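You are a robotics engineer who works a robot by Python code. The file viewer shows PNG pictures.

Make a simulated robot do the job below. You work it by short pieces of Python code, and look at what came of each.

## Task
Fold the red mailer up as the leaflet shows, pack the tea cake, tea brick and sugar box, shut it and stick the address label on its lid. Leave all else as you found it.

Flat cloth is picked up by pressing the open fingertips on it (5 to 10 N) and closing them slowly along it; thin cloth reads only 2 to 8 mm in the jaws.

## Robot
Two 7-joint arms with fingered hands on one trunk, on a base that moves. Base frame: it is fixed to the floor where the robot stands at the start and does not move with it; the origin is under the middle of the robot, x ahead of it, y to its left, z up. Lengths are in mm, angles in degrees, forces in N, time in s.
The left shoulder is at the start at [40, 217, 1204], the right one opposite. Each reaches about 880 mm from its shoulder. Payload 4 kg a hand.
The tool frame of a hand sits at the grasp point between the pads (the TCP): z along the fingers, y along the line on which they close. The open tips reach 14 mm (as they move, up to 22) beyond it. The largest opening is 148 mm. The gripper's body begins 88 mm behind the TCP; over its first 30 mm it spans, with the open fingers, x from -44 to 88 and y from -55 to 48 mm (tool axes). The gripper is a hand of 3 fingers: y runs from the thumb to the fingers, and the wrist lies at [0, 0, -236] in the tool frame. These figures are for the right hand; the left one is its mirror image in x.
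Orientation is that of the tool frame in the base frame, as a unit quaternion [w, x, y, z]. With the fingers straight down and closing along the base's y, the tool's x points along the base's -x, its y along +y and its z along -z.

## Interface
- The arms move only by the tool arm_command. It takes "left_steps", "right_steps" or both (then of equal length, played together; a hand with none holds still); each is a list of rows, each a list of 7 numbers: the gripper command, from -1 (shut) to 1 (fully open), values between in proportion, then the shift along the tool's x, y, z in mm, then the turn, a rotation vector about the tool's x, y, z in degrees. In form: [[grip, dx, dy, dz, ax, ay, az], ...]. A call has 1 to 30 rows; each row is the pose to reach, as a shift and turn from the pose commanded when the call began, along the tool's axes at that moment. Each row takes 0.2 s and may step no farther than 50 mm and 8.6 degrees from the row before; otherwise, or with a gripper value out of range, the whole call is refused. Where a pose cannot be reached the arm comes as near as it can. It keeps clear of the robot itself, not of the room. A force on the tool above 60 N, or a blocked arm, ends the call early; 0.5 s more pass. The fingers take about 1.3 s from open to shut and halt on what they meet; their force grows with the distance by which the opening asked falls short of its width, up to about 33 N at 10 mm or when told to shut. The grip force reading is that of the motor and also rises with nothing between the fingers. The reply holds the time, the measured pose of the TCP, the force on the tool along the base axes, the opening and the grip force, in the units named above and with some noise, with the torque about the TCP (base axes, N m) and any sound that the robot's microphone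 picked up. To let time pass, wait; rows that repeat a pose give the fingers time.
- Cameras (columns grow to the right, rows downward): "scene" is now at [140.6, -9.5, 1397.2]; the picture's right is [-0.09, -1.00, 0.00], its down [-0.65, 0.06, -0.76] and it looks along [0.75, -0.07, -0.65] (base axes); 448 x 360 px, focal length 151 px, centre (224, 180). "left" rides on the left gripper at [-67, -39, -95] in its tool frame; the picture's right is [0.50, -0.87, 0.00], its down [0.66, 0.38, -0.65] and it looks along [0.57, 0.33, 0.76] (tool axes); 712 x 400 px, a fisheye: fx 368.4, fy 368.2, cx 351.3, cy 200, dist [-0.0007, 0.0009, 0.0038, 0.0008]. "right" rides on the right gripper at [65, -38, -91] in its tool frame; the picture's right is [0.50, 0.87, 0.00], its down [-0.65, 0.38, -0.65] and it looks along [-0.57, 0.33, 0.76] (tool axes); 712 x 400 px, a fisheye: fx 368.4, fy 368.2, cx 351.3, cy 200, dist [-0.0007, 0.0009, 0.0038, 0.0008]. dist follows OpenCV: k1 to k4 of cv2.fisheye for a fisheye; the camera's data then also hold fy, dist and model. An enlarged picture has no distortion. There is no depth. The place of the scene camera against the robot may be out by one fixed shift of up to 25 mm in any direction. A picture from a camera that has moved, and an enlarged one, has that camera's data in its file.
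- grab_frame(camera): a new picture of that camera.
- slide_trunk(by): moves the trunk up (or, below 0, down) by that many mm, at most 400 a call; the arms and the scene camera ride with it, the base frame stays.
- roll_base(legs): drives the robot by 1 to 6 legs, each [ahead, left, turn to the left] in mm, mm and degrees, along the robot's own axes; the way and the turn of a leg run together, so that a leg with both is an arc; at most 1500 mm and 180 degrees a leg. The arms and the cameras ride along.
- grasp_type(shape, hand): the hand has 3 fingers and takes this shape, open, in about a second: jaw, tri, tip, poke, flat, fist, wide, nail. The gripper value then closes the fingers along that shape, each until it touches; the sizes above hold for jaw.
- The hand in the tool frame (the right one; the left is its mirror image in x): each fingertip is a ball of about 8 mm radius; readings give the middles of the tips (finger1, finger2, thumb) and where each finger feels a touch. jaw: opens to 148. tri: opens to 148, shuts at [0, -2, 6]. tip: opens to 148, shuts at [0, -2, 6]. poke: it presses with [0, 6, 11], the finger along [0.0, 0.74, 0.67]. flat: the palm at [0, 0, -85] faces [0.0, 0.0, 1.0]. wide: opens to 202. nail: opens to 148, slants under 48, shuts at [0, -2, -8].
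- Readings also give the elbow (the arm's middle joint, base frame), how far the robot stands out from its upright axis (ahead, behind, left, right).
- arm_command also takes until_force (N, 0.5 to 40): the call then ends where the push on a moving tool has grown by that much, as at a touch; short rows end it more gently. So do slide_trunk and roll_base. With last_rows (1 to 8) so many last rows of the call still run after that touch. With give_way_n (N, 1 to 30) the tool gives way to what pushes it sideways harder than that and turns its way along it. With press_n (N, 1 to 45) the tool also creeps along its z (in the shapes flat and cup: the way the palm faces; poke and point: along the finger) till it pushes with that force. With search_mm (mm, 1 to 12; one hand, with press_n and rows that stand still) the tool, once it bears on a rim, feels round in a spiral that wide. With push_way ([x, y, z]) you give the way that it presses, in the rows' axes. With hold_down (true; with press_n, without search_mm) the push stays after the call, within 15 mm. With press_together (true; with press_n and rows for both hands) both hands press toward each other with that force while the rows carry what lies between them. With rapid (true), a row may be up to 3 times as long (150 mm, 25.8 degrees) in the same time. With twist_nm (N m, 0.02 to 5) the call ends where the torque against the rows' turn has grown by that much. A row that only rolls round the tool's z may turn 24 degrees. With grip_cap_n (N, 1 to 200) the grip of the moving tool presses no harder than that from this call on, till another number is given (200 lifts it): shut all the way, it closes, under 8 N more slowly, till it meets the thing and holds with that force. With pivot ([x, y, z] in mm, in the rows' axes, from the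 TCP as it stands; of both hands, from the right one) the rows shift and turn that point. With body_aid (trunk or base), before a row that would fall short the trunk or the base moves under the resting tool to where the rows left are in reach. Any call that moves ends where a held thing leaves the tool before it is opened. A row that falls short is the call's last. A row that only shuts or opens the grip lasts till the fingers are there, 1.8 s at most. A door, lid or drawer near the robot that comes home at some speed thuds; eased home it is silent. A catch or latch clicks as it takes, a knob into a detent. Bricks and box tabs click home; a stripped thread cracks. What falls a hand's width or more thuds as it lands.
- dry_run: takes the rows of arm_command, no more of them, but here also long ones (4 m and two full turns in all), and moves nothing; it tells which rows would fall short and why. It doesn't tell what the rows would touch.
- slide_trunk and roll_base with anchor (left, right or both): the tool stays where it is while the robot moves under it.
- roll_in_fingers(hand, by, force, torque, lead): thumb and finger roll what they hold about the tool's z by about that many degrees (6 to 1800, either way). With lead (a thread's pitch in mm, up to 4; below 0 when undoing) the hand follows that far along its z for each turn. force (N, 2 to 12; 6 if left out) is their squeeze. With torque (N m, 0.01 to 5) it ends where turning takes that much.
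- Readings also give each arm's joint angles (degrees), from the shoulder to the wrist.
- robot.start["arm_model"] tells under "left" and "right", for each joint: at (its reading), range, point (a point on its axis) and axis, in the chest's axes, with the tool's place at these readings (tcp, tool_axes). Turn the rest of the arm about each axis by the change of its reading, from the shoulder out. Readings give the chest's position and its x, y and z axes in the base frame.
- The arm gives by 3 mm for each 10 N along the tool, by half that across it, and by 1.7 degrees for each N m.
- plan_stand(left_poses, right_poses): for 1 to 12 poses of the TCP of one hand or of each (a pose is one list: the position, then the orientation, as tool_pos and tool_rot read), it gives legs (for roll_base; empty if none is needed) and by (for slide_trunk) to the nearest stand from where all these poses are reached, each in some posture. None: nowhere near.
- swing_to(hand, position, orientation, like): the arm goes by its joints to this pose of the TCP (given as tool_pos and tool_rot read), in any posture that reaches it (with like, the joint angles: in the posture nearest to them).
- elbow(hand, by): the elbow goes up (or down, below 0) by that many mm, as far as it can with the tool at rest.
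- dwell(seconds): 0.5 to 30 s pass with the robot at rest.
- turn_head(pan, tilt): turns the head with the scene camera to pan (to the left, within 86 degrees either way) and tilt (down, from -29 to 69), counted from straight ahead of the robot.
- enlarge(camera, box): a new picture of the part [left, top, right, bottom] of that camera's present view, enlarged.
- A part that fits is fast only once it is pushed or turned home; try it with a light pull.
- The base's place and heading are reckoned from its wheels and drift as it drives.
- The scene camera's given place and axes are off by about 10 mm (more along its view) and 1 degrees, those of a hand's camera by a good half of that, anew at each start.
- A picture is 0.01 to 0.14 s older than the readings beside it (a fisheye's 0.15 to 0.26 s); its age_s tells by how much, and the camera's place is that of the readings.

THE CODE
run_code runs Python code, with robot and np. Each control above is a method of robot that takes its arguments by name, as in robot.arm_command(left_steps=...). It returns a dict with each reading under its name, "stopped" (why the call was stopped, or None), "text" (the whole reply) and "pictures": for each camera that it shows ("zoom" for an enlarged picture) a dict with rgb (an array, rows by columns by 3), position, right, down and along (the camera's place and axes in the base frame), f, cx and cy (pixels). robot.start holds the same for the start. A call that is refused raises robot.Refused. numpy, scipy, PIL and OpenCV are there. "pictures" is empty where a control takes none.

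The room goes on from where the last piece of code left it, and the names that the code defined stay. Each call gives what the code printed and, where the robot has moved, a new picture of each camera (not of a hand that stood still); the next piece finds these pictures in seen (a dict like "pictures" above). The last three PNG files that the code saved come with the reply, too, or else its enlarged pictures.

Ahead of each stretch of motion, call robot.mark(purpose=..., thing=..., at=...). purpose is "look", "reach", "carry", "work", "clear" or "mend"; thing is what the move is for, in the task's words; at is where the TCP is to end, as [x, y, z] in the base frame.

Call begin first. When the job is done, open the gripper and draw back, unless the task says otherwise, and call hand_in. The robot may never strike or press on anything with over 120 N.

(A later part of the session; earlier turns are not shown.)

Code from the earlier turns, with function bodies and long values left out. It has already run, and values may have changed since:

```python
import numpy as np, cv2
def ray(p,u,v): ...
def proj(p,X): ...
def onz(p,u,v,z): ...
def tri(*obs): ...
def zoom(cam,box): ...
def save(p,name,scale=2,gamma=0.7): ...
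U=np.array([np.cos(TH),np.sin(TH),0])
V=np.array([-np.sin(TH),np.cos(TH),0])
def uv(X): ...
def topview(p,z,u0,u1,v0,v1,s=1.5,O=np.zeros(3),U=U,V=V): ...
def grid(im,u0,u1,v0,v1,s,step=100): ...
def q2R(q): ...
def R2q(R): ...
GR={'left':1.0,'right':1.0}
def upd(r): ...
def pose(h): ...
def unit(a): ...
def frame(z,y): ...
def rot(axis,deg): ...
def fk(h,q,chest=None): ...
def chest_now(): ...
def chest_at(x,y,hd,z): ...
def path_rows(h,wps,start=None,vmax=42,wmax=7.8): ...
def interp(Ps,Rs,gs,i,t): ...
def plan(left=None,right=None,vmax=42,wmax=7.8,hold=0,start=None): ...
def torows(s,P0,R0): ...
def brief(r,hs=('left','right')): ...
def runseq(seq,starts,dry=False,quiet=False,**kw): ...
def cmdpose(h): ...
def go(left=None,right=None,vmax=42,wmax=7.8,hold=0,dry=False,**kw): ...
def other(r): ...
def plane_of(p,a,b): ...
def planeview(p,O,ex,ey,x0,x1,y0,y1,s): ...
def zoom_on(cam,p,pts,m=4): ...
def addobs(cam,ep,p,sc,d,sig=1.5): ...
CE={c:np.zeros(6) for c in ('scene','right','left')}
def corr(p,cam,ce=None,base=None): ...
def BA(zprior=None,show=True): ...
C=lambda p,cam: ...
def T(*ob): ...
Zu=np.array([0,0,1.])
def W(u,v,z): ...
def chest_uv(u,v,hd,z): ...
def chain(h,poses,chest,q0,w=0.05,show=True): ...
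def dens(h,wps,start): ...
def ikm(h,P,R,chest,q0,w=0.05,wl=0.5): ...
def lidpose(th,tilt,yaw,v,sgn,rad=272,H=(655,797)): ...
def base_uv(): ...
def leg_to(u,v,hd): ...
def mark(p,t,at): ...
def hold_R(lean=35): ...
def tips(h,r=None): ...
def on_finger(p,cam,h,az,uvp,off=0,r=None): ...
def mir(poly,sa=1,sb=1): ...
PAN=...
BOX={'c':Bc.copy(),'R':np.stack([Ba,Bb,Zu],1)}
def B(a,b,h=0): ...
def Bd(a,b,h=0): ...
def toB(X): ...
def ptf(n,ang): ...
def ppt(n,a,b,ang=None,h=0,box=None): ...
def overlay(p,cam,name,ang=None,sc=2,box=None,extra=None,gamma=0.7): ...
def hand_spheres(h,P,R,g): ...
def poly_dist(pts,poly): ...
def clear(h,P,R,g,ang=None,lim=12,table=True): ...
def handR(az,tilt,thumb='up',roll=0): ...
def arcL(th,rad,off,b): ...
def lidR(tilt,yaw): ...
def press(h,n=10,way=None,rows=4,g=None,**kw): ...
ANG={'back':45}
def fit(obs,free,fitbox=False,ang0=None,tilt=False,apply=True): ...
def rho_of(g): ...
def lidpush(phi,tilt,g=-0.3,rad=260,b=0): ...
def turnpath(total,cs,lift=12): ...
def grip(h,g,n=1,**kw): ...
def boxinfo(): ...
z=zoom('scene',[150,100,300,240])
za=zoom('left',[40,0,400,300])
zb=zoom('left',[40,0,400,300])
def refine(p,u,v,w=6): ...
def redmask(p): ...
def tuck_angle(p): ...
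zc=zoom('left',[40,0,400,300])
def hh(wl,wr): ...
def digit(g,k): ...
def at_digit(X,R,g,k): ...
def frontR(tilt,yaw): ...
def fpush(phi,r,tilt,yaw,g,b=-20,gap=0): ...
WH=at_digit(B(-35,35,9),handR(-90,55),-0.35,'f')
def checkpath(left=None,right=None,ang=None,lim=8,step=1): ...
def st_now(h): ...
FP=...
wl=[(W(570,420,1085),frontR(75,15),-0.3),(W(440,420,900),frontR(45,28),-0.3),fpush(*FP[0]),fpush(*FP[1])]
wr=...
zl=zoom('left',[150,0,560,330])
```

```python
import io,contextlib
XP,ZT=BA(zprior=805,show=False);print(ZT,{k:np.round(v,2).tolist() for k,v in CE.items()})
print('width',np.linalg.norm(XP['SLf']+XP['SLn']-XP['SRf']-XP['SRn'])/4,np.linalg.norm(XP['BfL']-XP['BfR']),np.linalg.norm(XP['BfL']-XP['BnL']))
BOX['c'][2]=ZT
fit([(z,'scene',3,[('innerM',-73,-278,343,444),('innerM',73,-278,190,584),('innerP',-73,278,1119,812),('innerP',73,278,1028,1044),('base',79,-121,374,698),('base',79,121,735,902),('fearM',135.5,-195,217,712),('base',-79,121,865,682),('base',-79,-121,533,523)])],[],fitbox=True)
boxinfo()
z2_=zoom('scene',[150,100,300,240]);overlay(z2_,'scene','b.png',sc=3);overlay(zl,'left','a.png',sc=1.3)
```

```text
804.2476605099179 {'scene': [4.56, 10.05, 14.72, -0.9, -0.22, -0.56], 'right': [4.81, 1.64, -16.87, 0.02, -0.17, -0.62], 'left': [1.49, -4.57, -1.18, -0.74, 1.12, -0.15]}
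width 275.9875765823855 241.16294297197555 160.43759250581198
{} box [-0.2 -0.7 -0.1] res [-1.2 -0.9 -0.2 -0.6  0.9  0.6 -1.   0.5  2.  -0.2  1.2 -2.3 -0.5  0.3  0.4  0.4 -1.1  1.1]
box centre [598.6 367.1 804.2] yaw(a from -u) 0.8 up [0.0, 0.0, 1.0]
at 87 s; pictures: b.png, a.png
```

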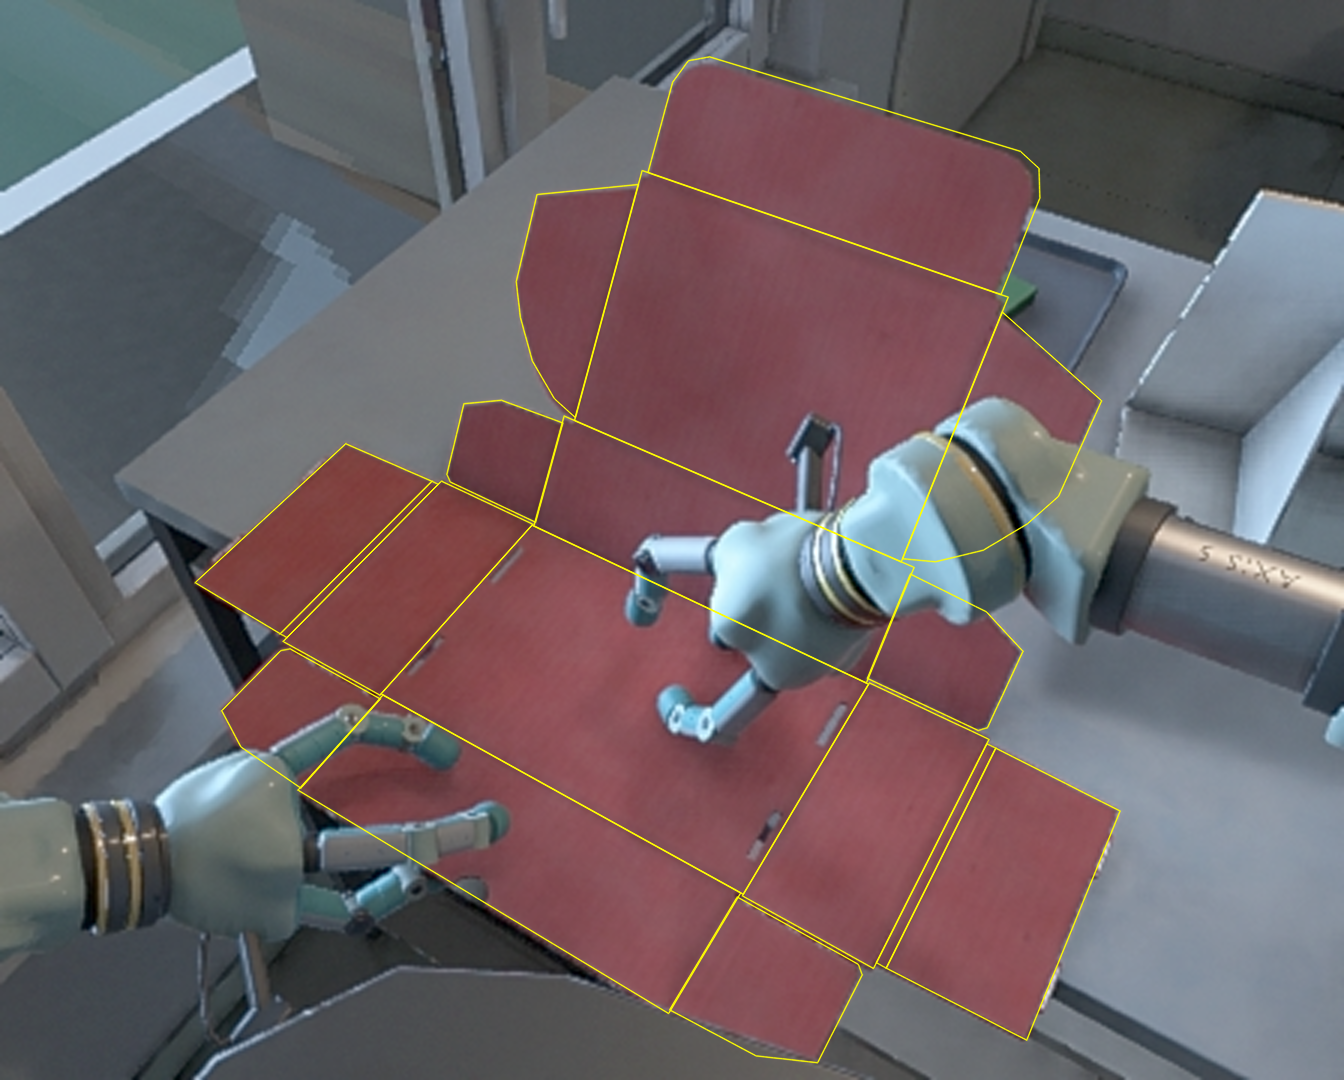

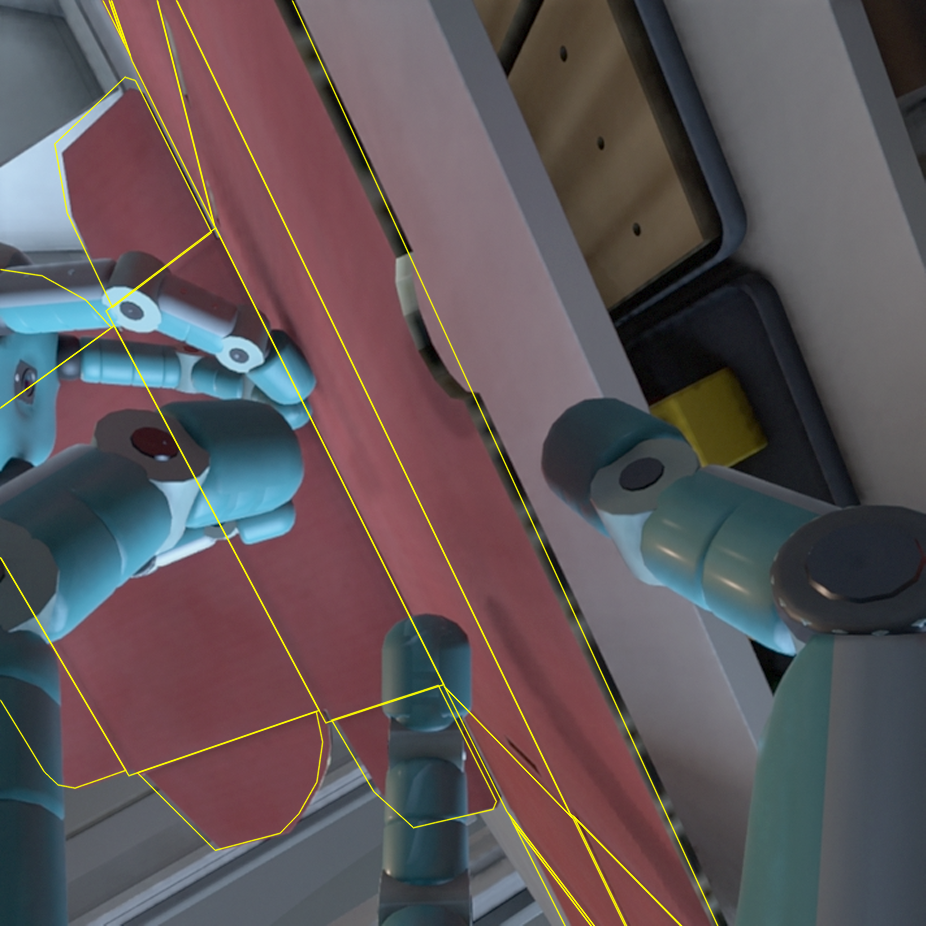

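```python
SC=0.994
def ppt(n,a,b,ang=None,h=0,box=None):
    box=box or BOX;R,t=ptf(n,ANG if ang is None else ang);return box['c']+box['R']@(SC*(R@np.array([a,b,0.])+t)+R[:,2]*h)
def meanF(r,h):
    k=[x for x in r if x.startswith(h) and 'mean' in x];return BOX['R'].T@np.array(r[k[0]] if k else r[h+'_wrist_force'])
def moment(r,h,k='th'):
    F=meanF(r,h);X=toB(tips(h,r)[2]);return F,X,(-(X[0]-78)*F[2]+X[2]*F[0])/1000
wl=[fpush(*f) for f in FP[2:]]
mark('work','red mailer',wl[-1][0])
r=go(left=wl,vmax=12,hold=3);print(moment(r,'left'))
for i in range(2):
    r=upd(robot.dwell(seconds=1.5));print(moment(r,'left'),r.get('left_touch'))
z=zoom('scene',[150,100,300,240]);ANG['front']=132;overlay(z,'scene','a.png',sc=3)
```

```text
left pos [643.4 255.7 872.3] uv [565.9 398.8 872.3] F [-4.2  0.1  0.9] w 25.6 gf 12.9 elb [206. 516. 928.] q [  10.   32.   -6.  122. -160.  106.  156.]
t 91.3 stopped None ['left_mean force: [-3.79, 0.39, 1.28]', 'left_touch: [-, -, [5.0, -14.8, 11.3]]', 'right_mean force: [-0.04, -0.64, 20.96]', 'right_still pressing with: 22', 'right_touch: [[23.7, 20.1, 14.3], [-23.6, 19.1, 14.9], -]', "left joints allow a turn about the tool's z of: [360.0, -20.0]"]
(array([3.8, 0.5, 1.3]), array([ 43.6, -31.3,  58.9]), np.float64(0.26680007219554214))
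(array([ 2. , -0.1,  2. ]), array([ 47.4, -30. ,  52.3]), np.float64(0.16474548534026245)) [None, None, [4.5, -22.7, 14.9]]
(array([3. , 0.6, 1.1]), array([ 43.9, -30.1,  51.2]), np.float64(0.18930433638959523)) [None, None, [5.4, -19.5, 13.3]]
at 94 s; pictures: scene, left, a.png
```

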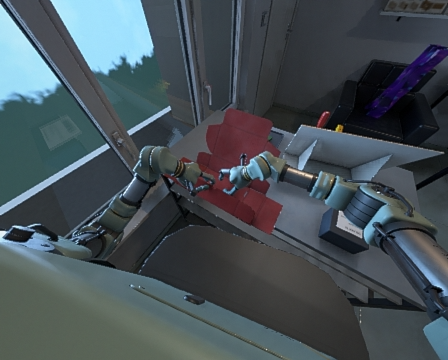

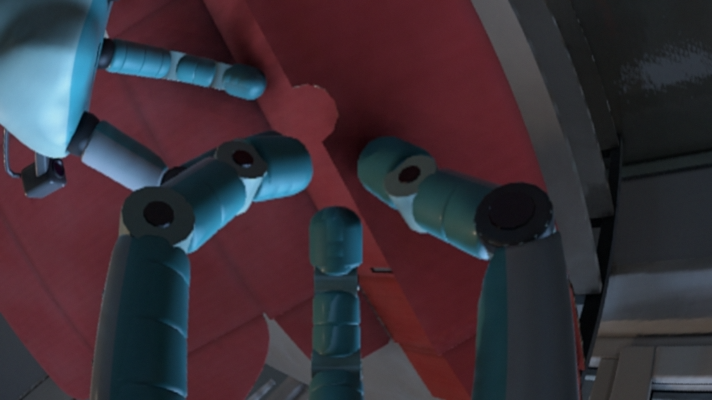

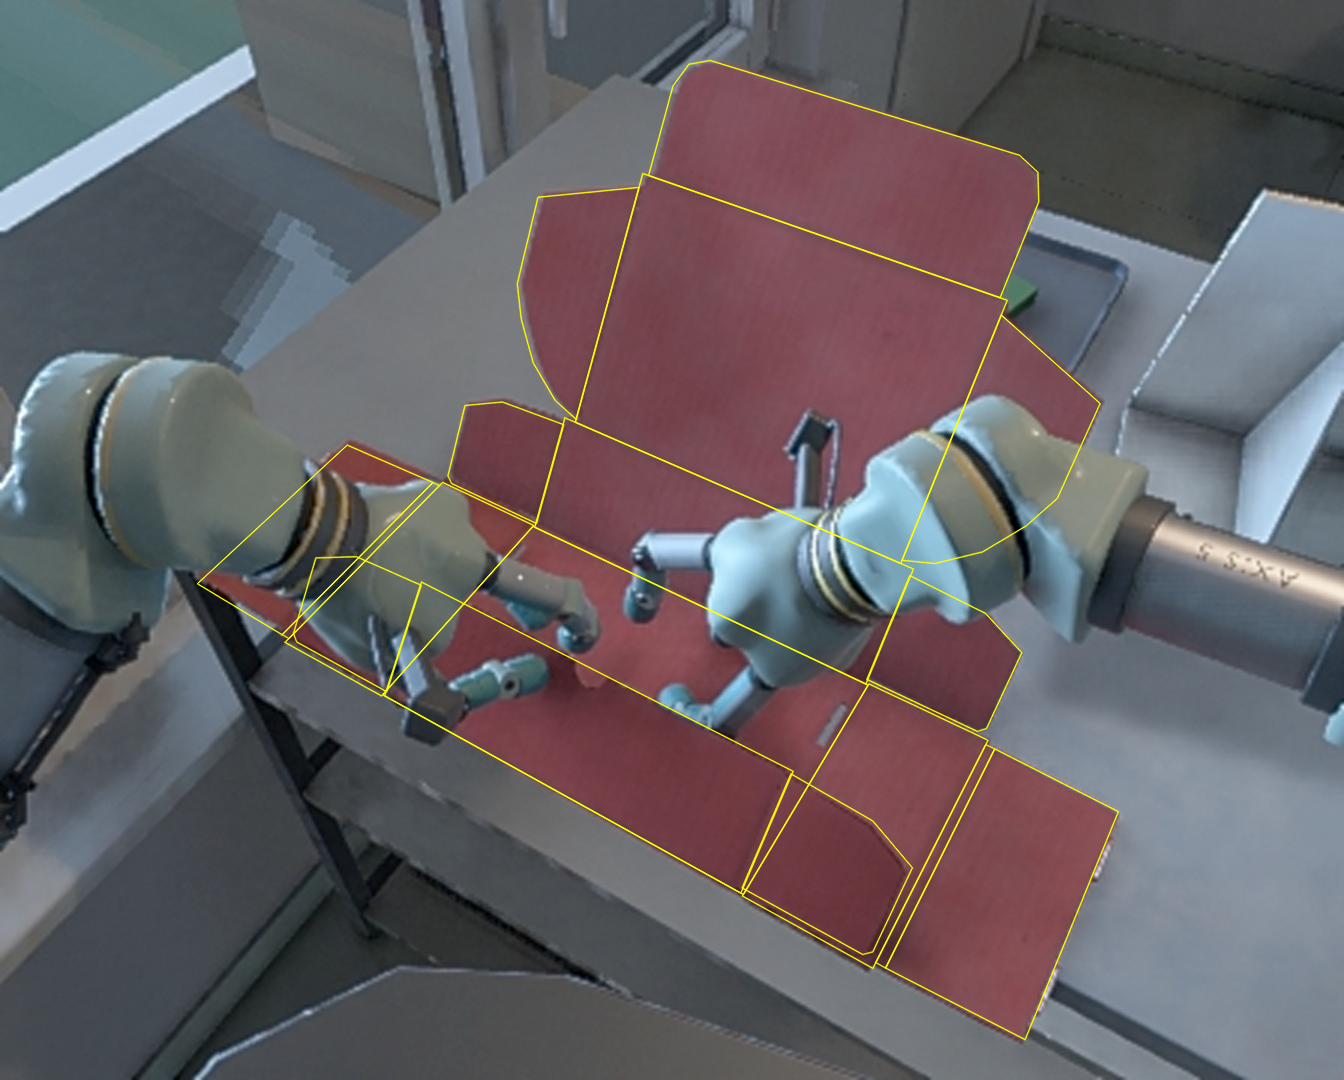

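```python
wl=[fpush(110,60,54,24,-0.72,-30),fpush(90,58,50,26,-0.72,-30),fpush(72,58,46,26,-0.72,-30,3)]
mark('work','red mailer',wl[-1][0])
r=go(left=wl,vmax=14,hold=2);print(moment(r,'left'))
zs=[zoom('scene',[175,175,275,240])]
for i in range(2):
    r=upd(robot.dwell(seconds=2));print(moment(r,'left'),r.get('left_touch'));zs.append(zoom('scene',[175,175,275,240]))
ANG['front']=80
overlay(zs[0],'scene','a.png',sc=2);overlay(zs[2],'scene','b.png',sc=2)
```

```text
left pos [579.4 271.5 869.4] uv [500.  399.3 869.4] F [-0.3  0.3 -0.1] w 21.0 gf 0.1 elb [ 97. 476. 911.] q [ -10.   28.   10.  130. -147.   93.  146.]
t 96.2 stopped None ['left_mean force: [-0.04, 0.53, 0.38]', 'right_mean force: [-0.31, -0.4, 21.64]', 'right_still pressing with: 22', 'right_touch: [[24.7, 19.3, 15.3], [-25.2, 19.0, 14.9], -]', "left joints allow a turn about the tool's z of: [360.0, -50.0]"]
(array([ 0.2, -0.5,  0.4]), array([108.1, -31.5,  47.5]), np.float64(-0.004042385029993534))
(array([-0.2,  0.1,  0.1]), array([108.2, -31.4,  47.5]), np.float64(-0.0128988257351115)) None
(array([-0. ,  0.2,  0. ]), array([108.1, -31.7,  47.5]), np.float64(-0.003084171299613429)) None
at 100 s; pictures: scene, left, a.png, b.png
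```

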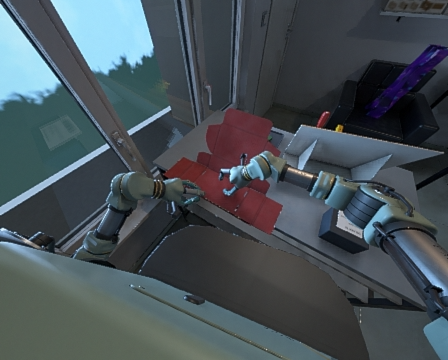

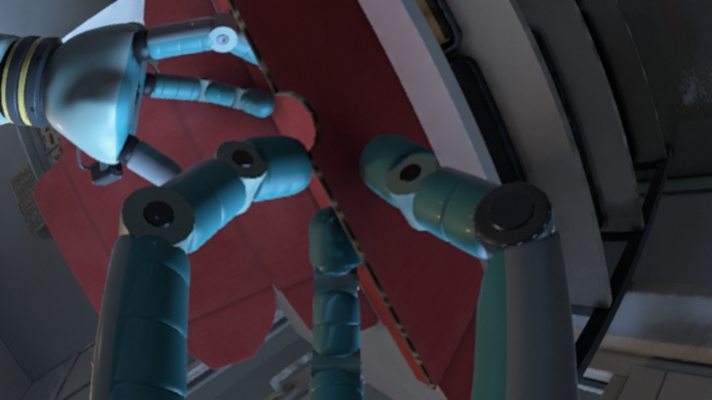

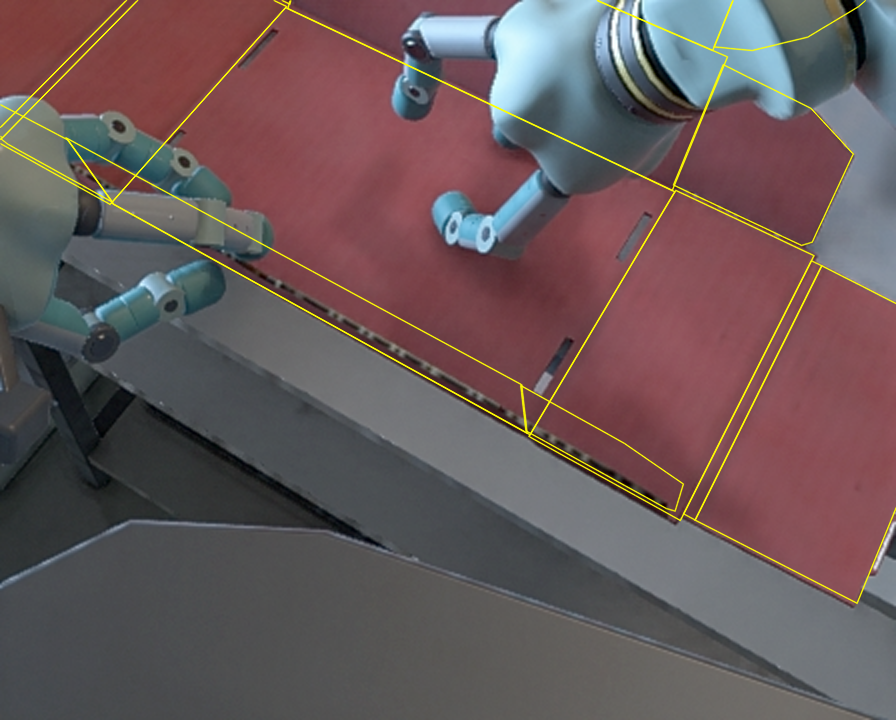

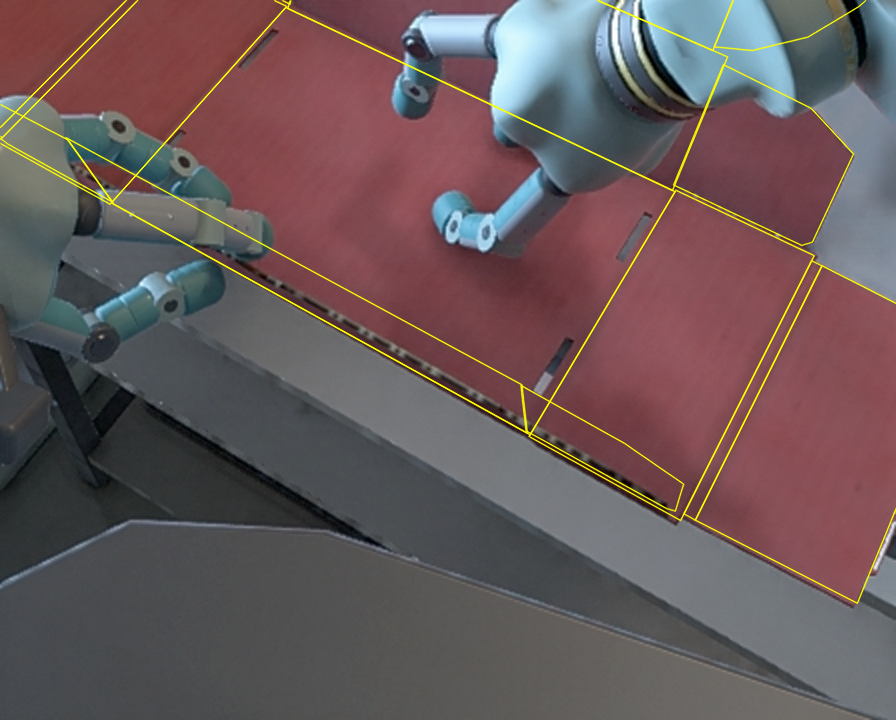

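```python
zl=zoom('left',[200,0,520,400]);save(zl,'a.png',1.3)
for th in (66,70,74,78,85):print(th,clear('left',*pose('left'),-0.72,dict(ANG,front=th),lim=20))
print([toB(t) for t in tips('left')])
for w,th in zip(wl,(112,92,72)):print(th,clear('left',*w,dict(ANG,front=th),lim=20))
ANG['front']=70;overlay(zl,'left','b.png',sc=1.3)
```

```text
66 ['front+:f12=13', 'front+:f22=7', 'front-:thtip=-3']
70 ['front+:f12=8', 'front+:f22=2', 'front-:thtip=1']
74 ['front+:f12=3', 'front+:f22=-2', 'front-:thtip=5']
78 ['front+:f12=-2', 'front+:f2tip=-7', 'front-:thtip=9']
85 ['front+:f12=-10', 'front-:f2tip=-2', 'front-:thtip=15']
[array([ 92.5, -17.5,  72. ]), array([ 83.3, -43.9,  62.9]), array([108.1, -31.7,  47.5])]
112 ['front+:f12=1', 'front-:f2tip=3', 'front-:thtip=1']
92 ['front+:f12=4', 'front+:f2tip=-1', 'front-:thtip=1']
72 ['front+:f12=6', 'front+:f2tip=1', 'front-:thtip=2']
at 100 s; pictures: a.png, b.png
```

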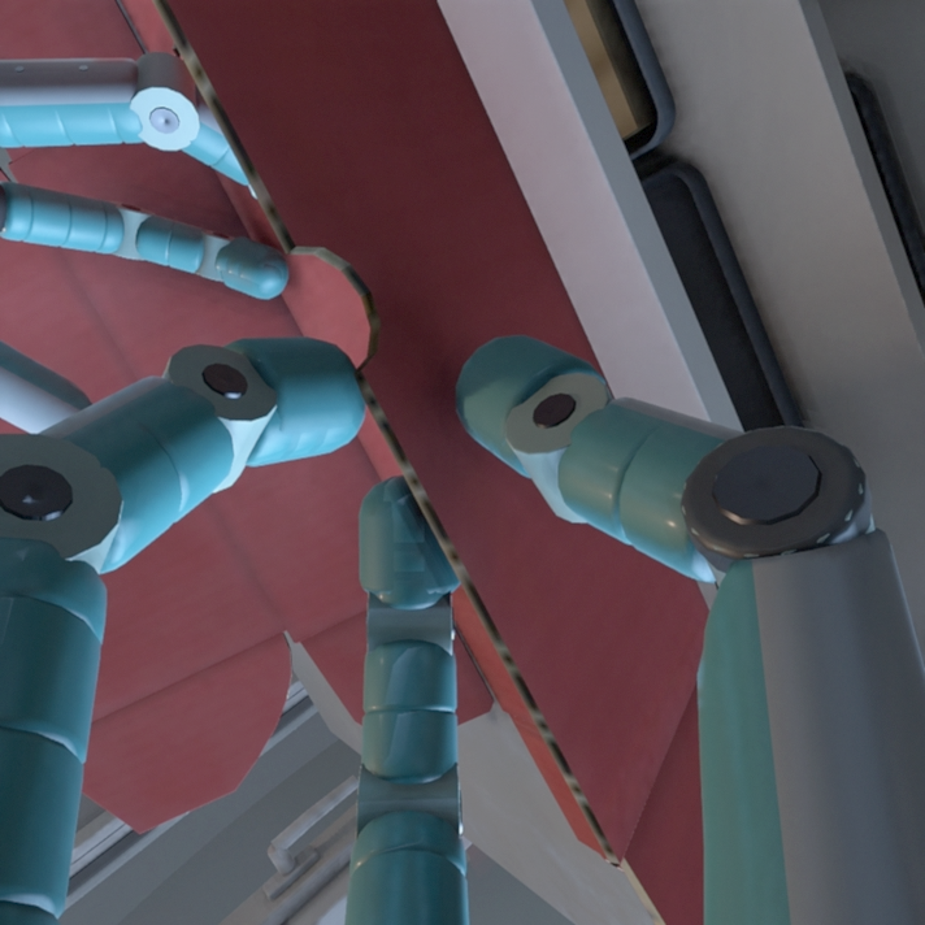

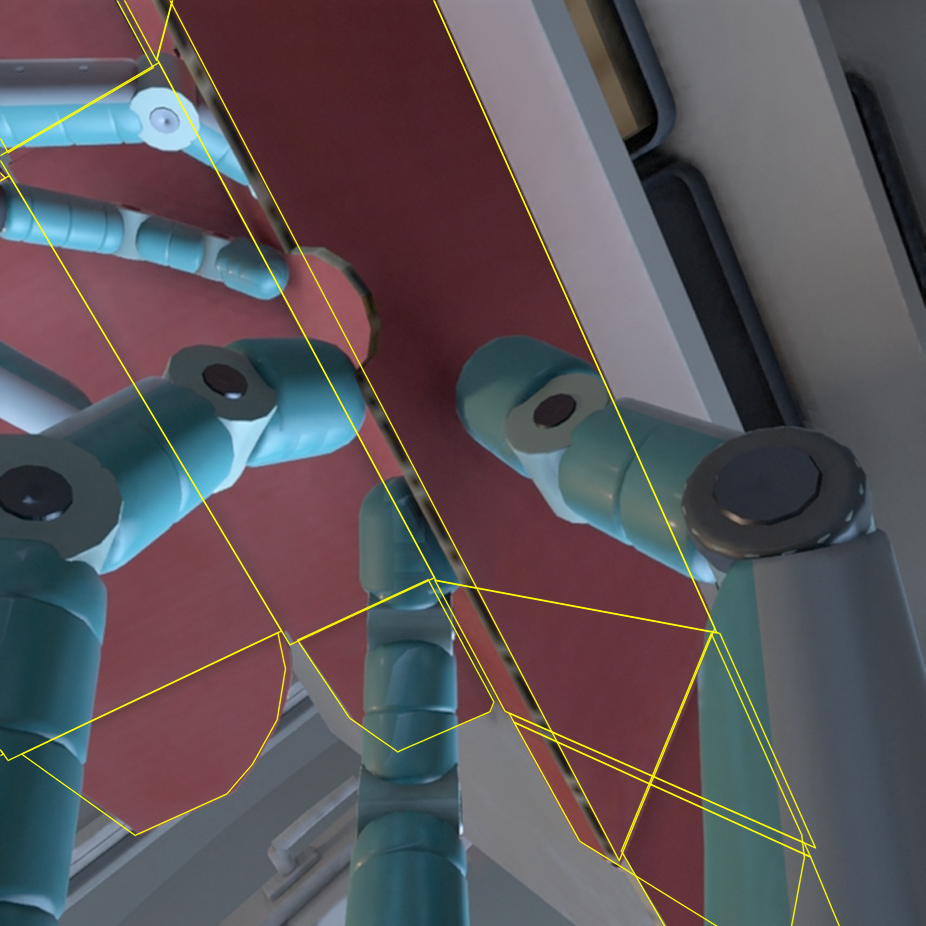

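```python
r=go(left=[fpush(70,58,42,26,-0.5,-30,4),fpush(70,58,38,26,-0.2,-30,5)],vmax=8,hold=5)
zl=zoom('left',[200,0,520,400]);overlay(zl,'left','b.png',sc=1.3)
z=zoom('scene',[175,175,275,240]);overlay(z,'scene','a.png',sc=2)
```

```text
left pos [585.5 268.8 884.7] uv [506.6 398.1 884.7] F [0.3 0.6 0.2] w 57.9 gf 0.0 elb [ 88. 457. 901.] q [ -12.   24.   14.  131. -143.   86.  140.]
t 101.9 stopped None ['left_mean force: [-0.02, 0.0, 0.07]', 'right_mean force: [1.6, 0.76, 21.88]', 'right_still pressing with: 22', 'right_touch: [[24.5, 20.1, 14.5], [-25.5, 18.8, 14.5], -]', "left joints allow a turn about the tool's z of: [360.0, -60.0]"]
at 102 s; pictures: scene, left, b.png, a.png
```

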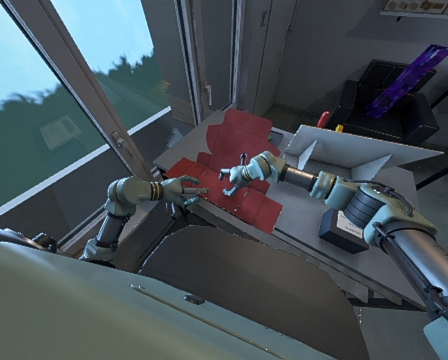

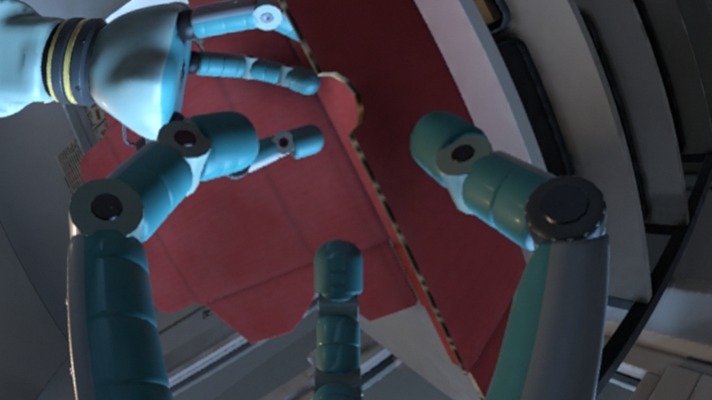

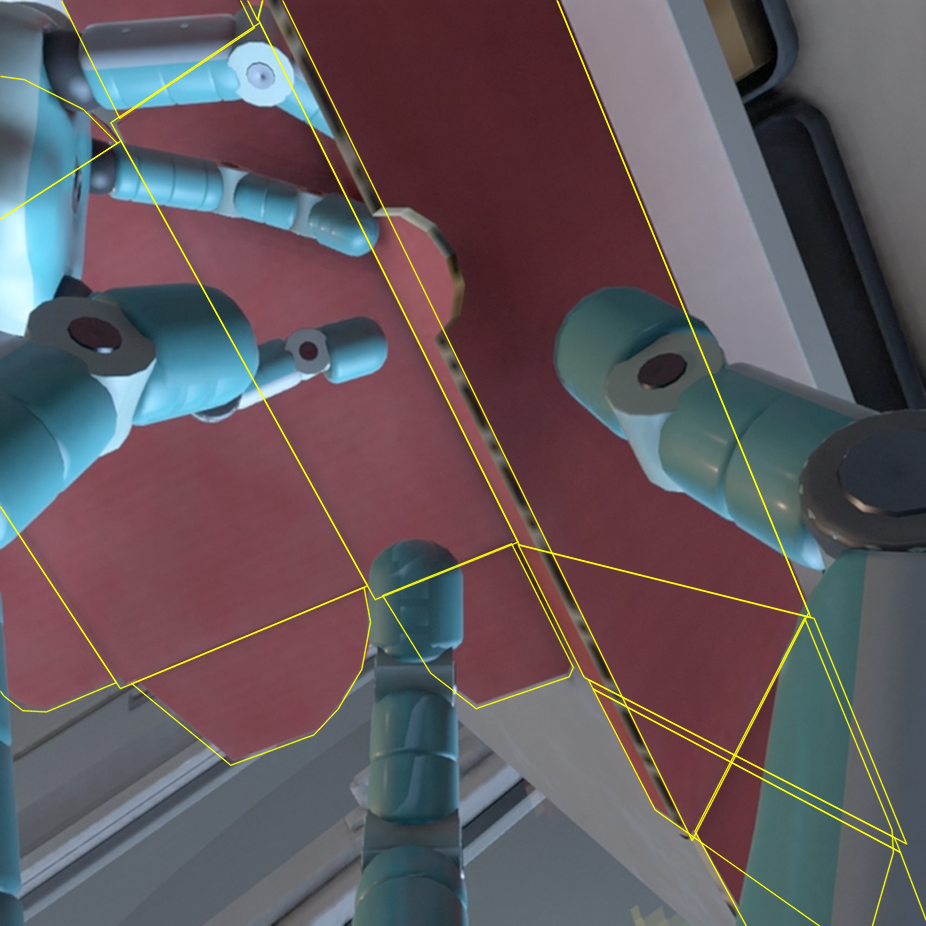

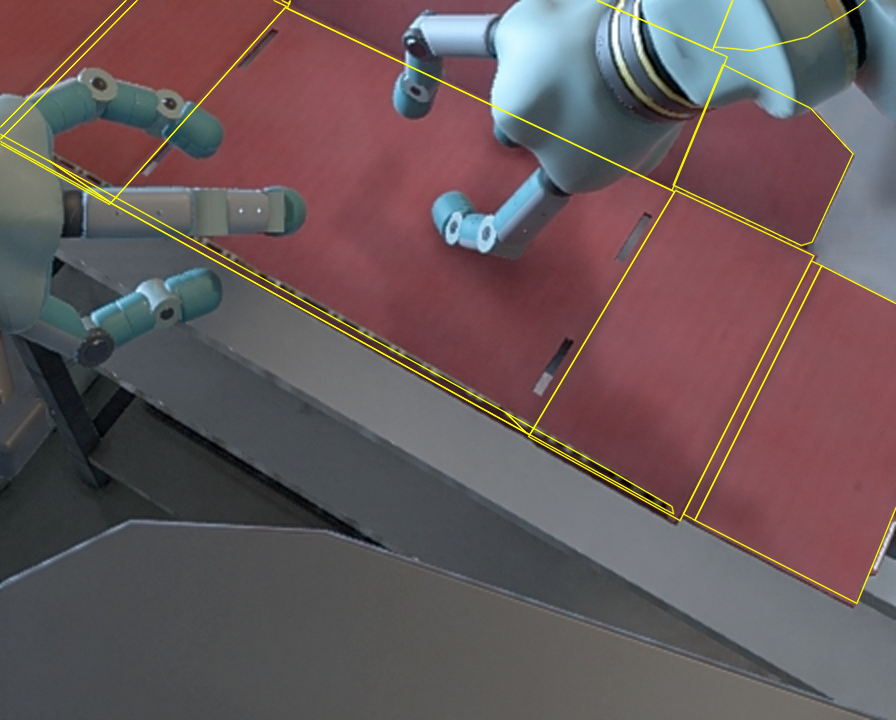

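```python
ANG['front']=71
def mindist(h,w,panel,ang,parts):
    S=[s for s in hand_spheres(h,*w) if s[0].startswith(parts)];X=np.array([toB(s[1]) for s in S])/SC;Rn,t=ptf(panel,ang)
    return (poly_dist((X-t)@Rn,PAN[panel][3])-np.array([s[2] for s in S])).min()
def contact(h,panel,a,b,ang,R,g,k,side=-1,parts=None,gap=0):
    """digit k over point (a,b) of the panel, on its outer (-1) or inner (+1) face, brought in along the normal till it touches"""
    parts=parts or (('th',) if k=='th' else ('f1','f2'));n=BOX['R']@ptf(panel,ang)[0][:,2]*side;X=ppt(panel,a,b,ang)
    for d in np.arange(45,-25,-0.5):
        w=at_digit(X+n*d,R,g,k)
        if mindist(h,w,panel,ang,parts)<=0:break
    return (w[0]+n*gap,R,g)
WH2=at_digit(B(-15,256,10),handR(-90,50),-0.05,'f')
def lidA(th,fl=12):return dict(ANG,back=th,lid=fl,tuck=fl/4)
LP=[(55.7,1,72,0,-20,280),(70,8,74,5,-25,272),(90,11,74,14,-35,272),(110,12,72,26,-45,274),(130,12,70,33,-50,276),(150,12,70,35,-50,278),(166,12,70,35,-50,278)]
wl=[]
for th,fl,tl_,yaw,b,rad in LP:
    an=lidA(th,fl);an['front']=71 if th<150 else 20
    w=contact('left','tuck',-78-rad,b,an,frontR(tl_,yaw),-0.1,'f');wl.append(w)
    print(th,uv(w[0]).round(),clear('left',*w,an),'|',clear('right',*WH2,an,lim=15),[(ptf('tuck',an)[0].T@(toB(w[0]+w[1]@digit(-0.1,k))-ptf('tuck',an)[1])).round().tolist() for k in('f+','f-')])
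pre=[(W(520,410,1000),frontR(55,18),-0.1),(W(700,400,1120),frontR(70,5),-0.1),(wl[0][0]+Zu*50+U*8,wl[0][1],-0.1),(wl[0][0]+U*6,wl[0][1],-0.1)]
go(left=pre+wl,dry=True)
P,R=pose('right')
wr=[(P+Zu*30,R,-0.3),(W(620,200,860),WH2[1],-0.05),(WH2[0]+Zu*25,WH2[1],-0.05),(WH2[0]+Zu*6,WH2[1],-0.05)]
checkpath(pre,wr)
```

```text
55.7 [ 835.  390. 1018.] ['lid+:thtip=-1', 'tuck-:f11=-2', 'tuck-:f21=-2', 'tuck+:thtip=-1'] | ['innerP+:f1tip=2', 'innerP+:f2tip=2', 'TABLE:f1tip=4'] [[-356.0, -56.0, -32.0], [-356.0, 16.0, -32.0]]
70 [ 740.  394. 1063.] ['tuck-:f11=-0', 'tuck-:f21=-1'] | ['innerP+:f1tip=2', 'innerP+:f2tip=2', 'TABLE:f1tip=4'] [[-345.0, -60.0, -21.0], [-351.0, 11.0, -19.0]]
90 [ 625.  404. 1073.] ['tuck-:f1tip=-0', 'tuck-:f2tip=-1'] | ['innerP+:f1tip=2', 'innerP+:f2tip=2', 'TABLE:f1tip=4'] [[-340.0, -69.0, -10.0], [-357.0, -0.0, -10.0]]
110 [ 534.  414. 1048.] ['tuck-:f1tip=-1', 'tuck-:f2tip=8'] | ['innerP+:f1tip=2', 'innerP+:f2tip=2', 'TABLE:f1tip=4'] [[-336.0, -77.0, -9.0], [-366.0, -13.0, -19.0]]
130 [460. 418. 998.] ['tuck-:f1tip=-1'] | ['innerP+:f1tip=2', 'innerP+:f2tip=2', 'TABLE:f1tip=4'] [[-337.0, -80.0, -10.0], [-369.0, -20.0, -32.0]]
150 [404. 418. 926.] ['tuck-:f1tip=-0'] | ['innerP+:f1tip=2', 'innerP+:f2tip=2', 'TABLE:f1tip=4'] [[-343.0, -79.0, -10.0], [-367.0, -20.0, -44.0]]
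166 [380. 417. 854.] ['tuck-:f1tip=-0'] | ['innerP+:f1tip=2', 'innerP+:f2tip=2', 'TABLE:f1tip=4'] [[-348.0, -79.0, -10.0], [-361.0, -20.0, -49.0]]
33 rows; every row is in reach
left fingertips at the last pose, as now bent (base frame): [[473.0, 284.0, 872.0], [496.0, 335.0, 836.0], [434.0, 321.0, 835.0]]
24 steps
   (0, ['l:front-:thtip=-1', 'r:base+:f1tip=5', 'r:base+:f2tip=5', 'r:TABLE:f2tip=7'])
   (22, ['l:tuck-:f12=7', 'l:tuck-:f22=7', 'l:tuck+:thtip=2'])
   (23, ['l:lid+:thtip=-6', 'l:tuck-:f11=4', 'l:tuck-:f21=4', 'l:tuck+:thtip=-6', 'r:innerP+:f1tip=8'])
at 102 s; pictures: scene
```

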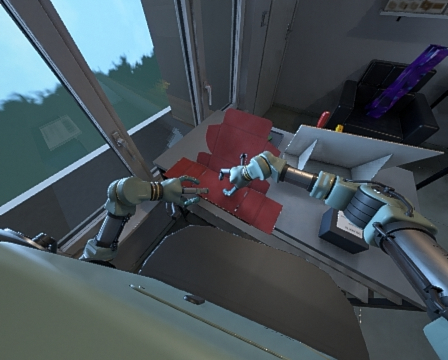

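```python
E=ppt('tuck',-378,-20);print(uv(E))
w0=at_digit(E+U*19-Zu*18,frontR(72,0),-0.1,'f');print(clear('left',*w0,lim=20))
P,R=pose('left')
pre=[(P-U*14+Zu*25,R,-0.1),(W(540,410,1010),frontR(55,18),-0.1),(W(720,395,1110),frontR(70,4),-0.1),(w0[0]+Zu*42,w0[1],-0.1),w0]
P,R=pose('right')
wr=[(P+Zu*25,R,-0.3),(W(625,270,865),WH2[1],-0.15),(W(615,150,865),WH2[1],-0.05),(WH2[0]+Zu*25,WH2[1],-0.05),(WH2[0]+Zu*4,WH2[1],-0.05)]
checkpath(pre,wr)
mark('reach','red mailer',w0[0])
r=go(left=pre,right=wr,vmax=38)
r=press('right',20,hold_down=True,rows=5)
```

```text
[ 840.6  390.4 1052.7]
['lid+:thtip=10', 'tuck-:f12=3', 'tuck-:f22=3', 'tuck+:thtip=5']
23 steps
   (21, ['l:tuck-:f12=7', 'l:tuck-:f22=7'])
   (22, ['l:tuck-:f12=3', 'l:tuck-:f22=3', 'l:tuck+:thtip=5', 'r:innerP+:f1tip=6', 'r:innerP+:f2tip=6'])
left pos [ 907.2  181.5 1030.1] uv [ 839.8  388.3 1030.1] F [ 0.5  0.4 -0.3] w 65.3 gf 0.0 elb [ 499.  454. 1191.] q [  82.   14.  -60.   53. -156.  109.  165.]
right pos [625.1 -28.  830. ] uv [614.4 118.7 830. ] F [ 0.1 -0.7  4.4] w 69.5 gf 0.0 elb [ 547. -295. 1086.] q [  58.   46.  -88.  111. -122.   46.  -27.]
t 105.8 stopped None ['right_touch: [[34.5, 24.3, 15.1], [-35.1, 24.1, 15.1], -]', "left joints allow a turn about the tool's z of: [350.0, -10.0]", "right joints allow a turn about the tool's z of: [250.0, -230.0]"]
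right pos [626.6 -29.2 829.4] uv [616.1 117.9 829.4] F [-2.7 -3.  21.8] w 69.1 gf 0.1 elb [ 547. -295. 1086.] q [  58.   46.  -88.  111. -121.   46.  -28.]
t 107.4 stopped None ['left_mean force: [0.08, -0.08, -0.03]', 'right_mean force: [-2.29, -3.26, 17.0]', 'right_still pressing with: 20', 'right_touch: [[34.2, 23.7, 15.0], [-34.8, 23.7, 14.2], -]', "right joints allow a turn about the tool's z of: [250.0, -220.0]"]
tips [array([-50.4, 261. ,   8.5]), array([ 22.7, 261. ,   9. ]), array([-14.6, 213. ,  47.9])]
at 107 s; pictures: scene, right, left
```

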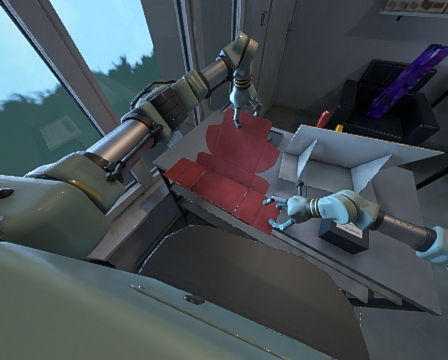

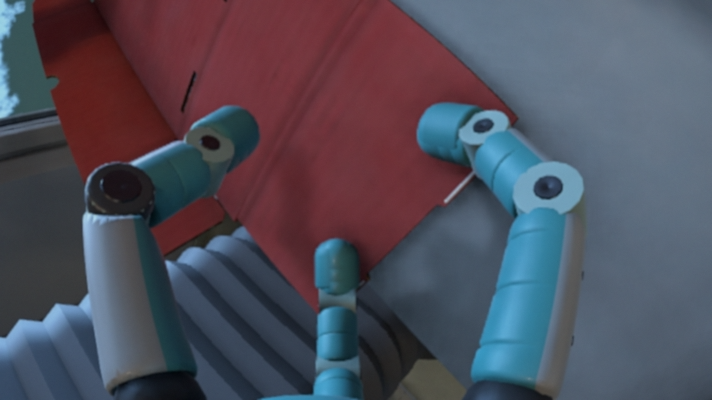

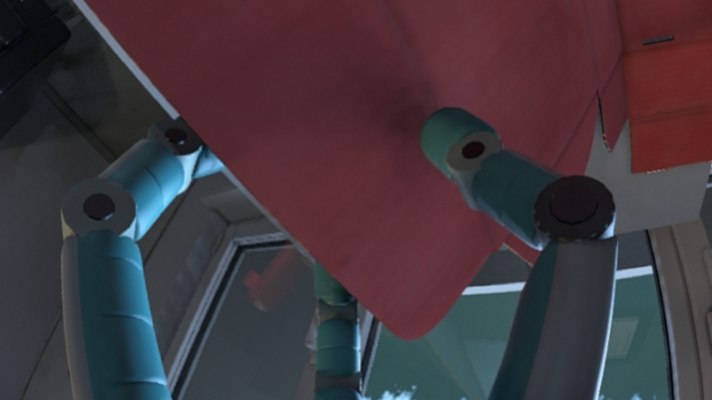

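```python
mid=contact('left','tuck',-78-275,-22,lidA(62,5),frontR(73,2),-0.1,'f')
wl2=[mid]+wl[1:6]
mark('work','red mailer',wl2[-1][0])
r=go(left=wl2,vmax=26,hold=3)
z=zoom('scene',[140,140,300,260]);ANG.update(back=150,lid=12,tuck=3);overlay(z,'scene','a.png',sc=3)
zr=zoom('right',[0,0,300,300]);overlay(zr,'right','b.png',sc=1.3)
```

```text
left pos [490.7 311.4 925.6] uv [404.4 417.3 925.6] F [ 1.6 -0.3  2. ] w 65.3 gf 0.0 elb [ 83. 573. 985.] q [ -11.   46.   17.  134. -129.  113.  157.]
t 112.9 stopped None ['left_mean force: [0.74, 0.01, 0.97]', 'left_touch: [-, [37.5, 16.6, 14.7], -]', 'right_mean force: [-2.3, -1.86, 19.41]', 'right_still pressing with: 20', 'right_touch: [[35.8, 24.9, 15.3], [-34.7, 26.5, 15.1], -]', "left joints allow a turn about the tool's z of: [350.0, -40.0]"]
at 113 s; pictures: scene, left, a.png, b.png
```

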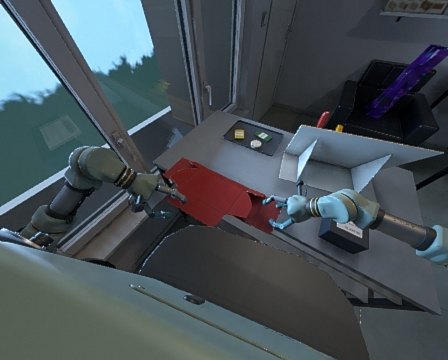

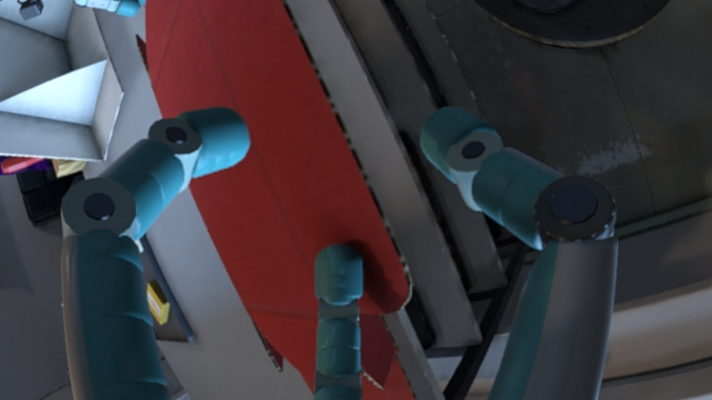

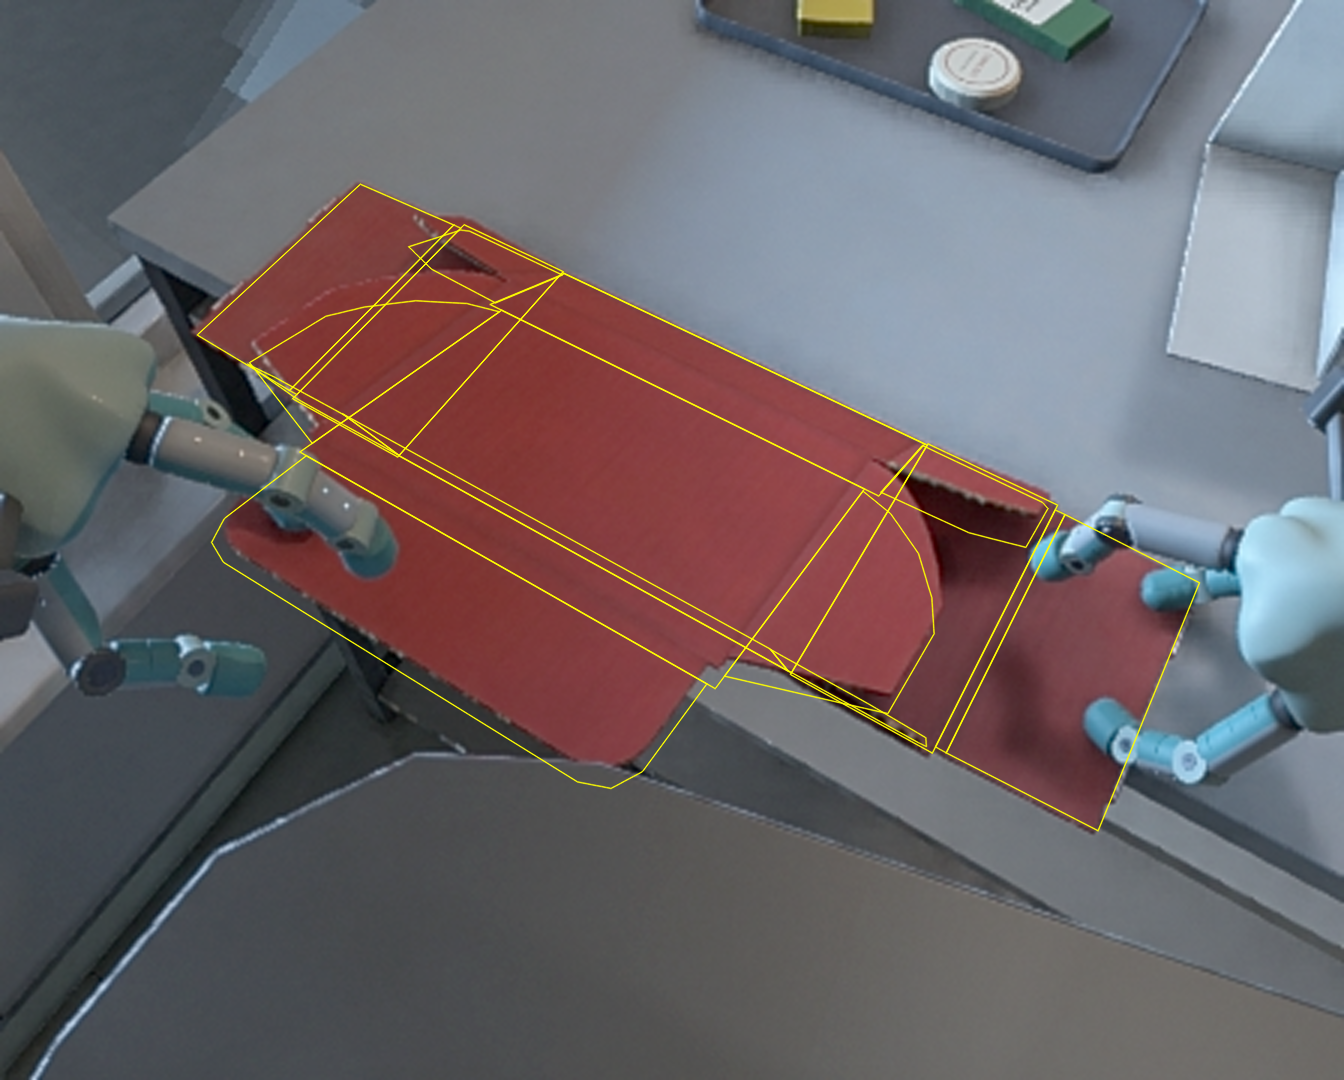

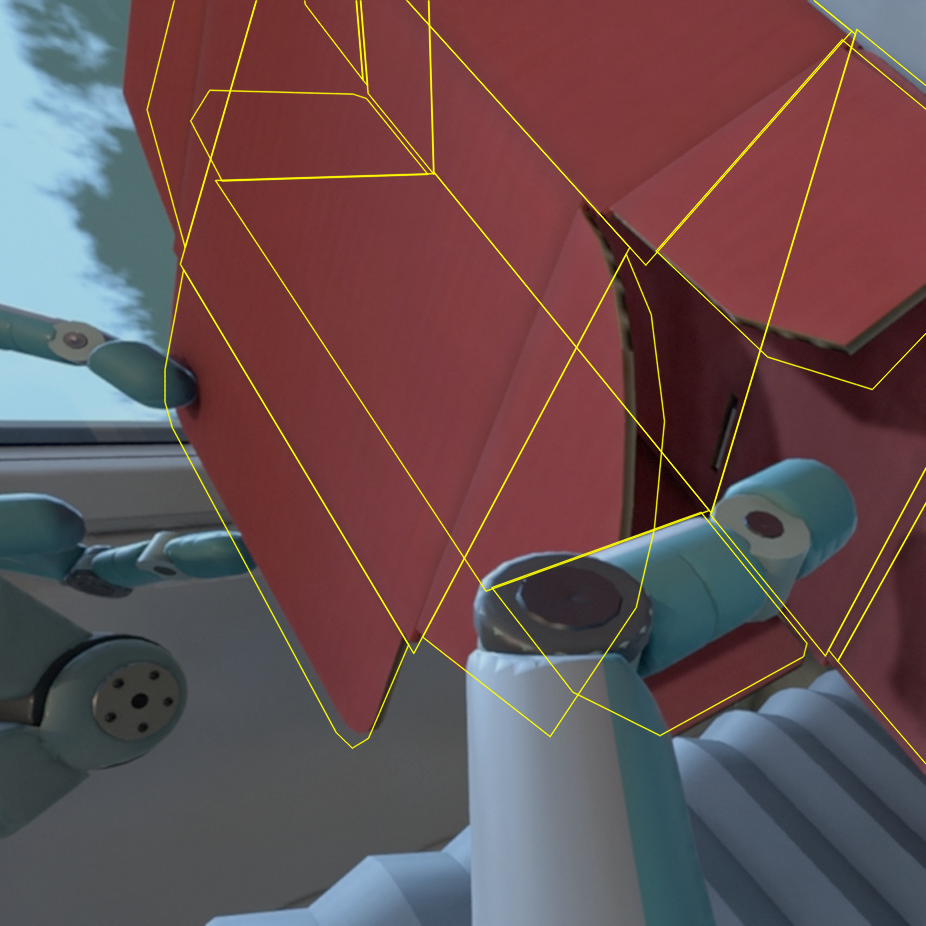

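```python
fit([(z,'scene',3,[('innerP',73,278,1100,835),('innerM',73,-278,195,336),('innerM',-73,-278,361,183),('flapP',-277,178,893,695),('flapM',-277,-178,251,343),('lid',-310,113,727,666),('back',-155,113,873,460),('back',-155,-113,505,277),('bearP',-135.5,195,1033,514),('bearM',-135.5,-195,413,216)]),
(zr,'right',1.3,[('back',-155,113,583,204),('bearP',-135.5,195,848,351),('bearP',-148,168,735,319),('lid',-310,113,410,645),('base',57,119,718,470),('base',-79,121,850,42)])],['back','lid'],fitbox=True)
boxinfo();print([toB(t) for t in tips('left')],clear('left',*pose('left'),-0.1))
for t in (0,4,8,12):print(t,mindist('left',pose('left')+(-0.1,),'tuck',dict(ANG,tuck=t),('f1',)))
print(toB(ppt('back',-155,0)),toB(ppt('lid',-310,0)),toB(ppt('front',152,0)))
```

```text
{'back': 136.8, 'lid': 30.1} box [-1.2  0.1 -0.2] res [-2.  -0.5  0.7 -0.6 -0.8  0.9  0.8  0.8  2.8  2.2 -2.4  3.9  1.3  0.1  2.1  2.7  1.1  6.6  0.   6.2 -3.7 -3.1 -0.4  2.5 -2.4 -0.1 -2.2 -0.7 -0.2
 -1.2  0.5 -2.7]
box centre [597.4 366.9 804.2] yaw(a from -u) 0.6 up [0.0, 0.0, 1.0]
[array([179.1, -20.8, 142.8]), array([165.1, -78.5, 104.7]), array([228.7, -49.2, 102.2])] ['tuck-:f1tip=-0']
0 -1.841165680987773
4 0.8807230856471282
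8 3.5476533033430773
12 6.146631956158352
[-21.8  -0.   52.4] [128.2   0.   87.6] [101.5  -0.   69.5]
at 113 s; pictures: none, as the robot has not moved
```

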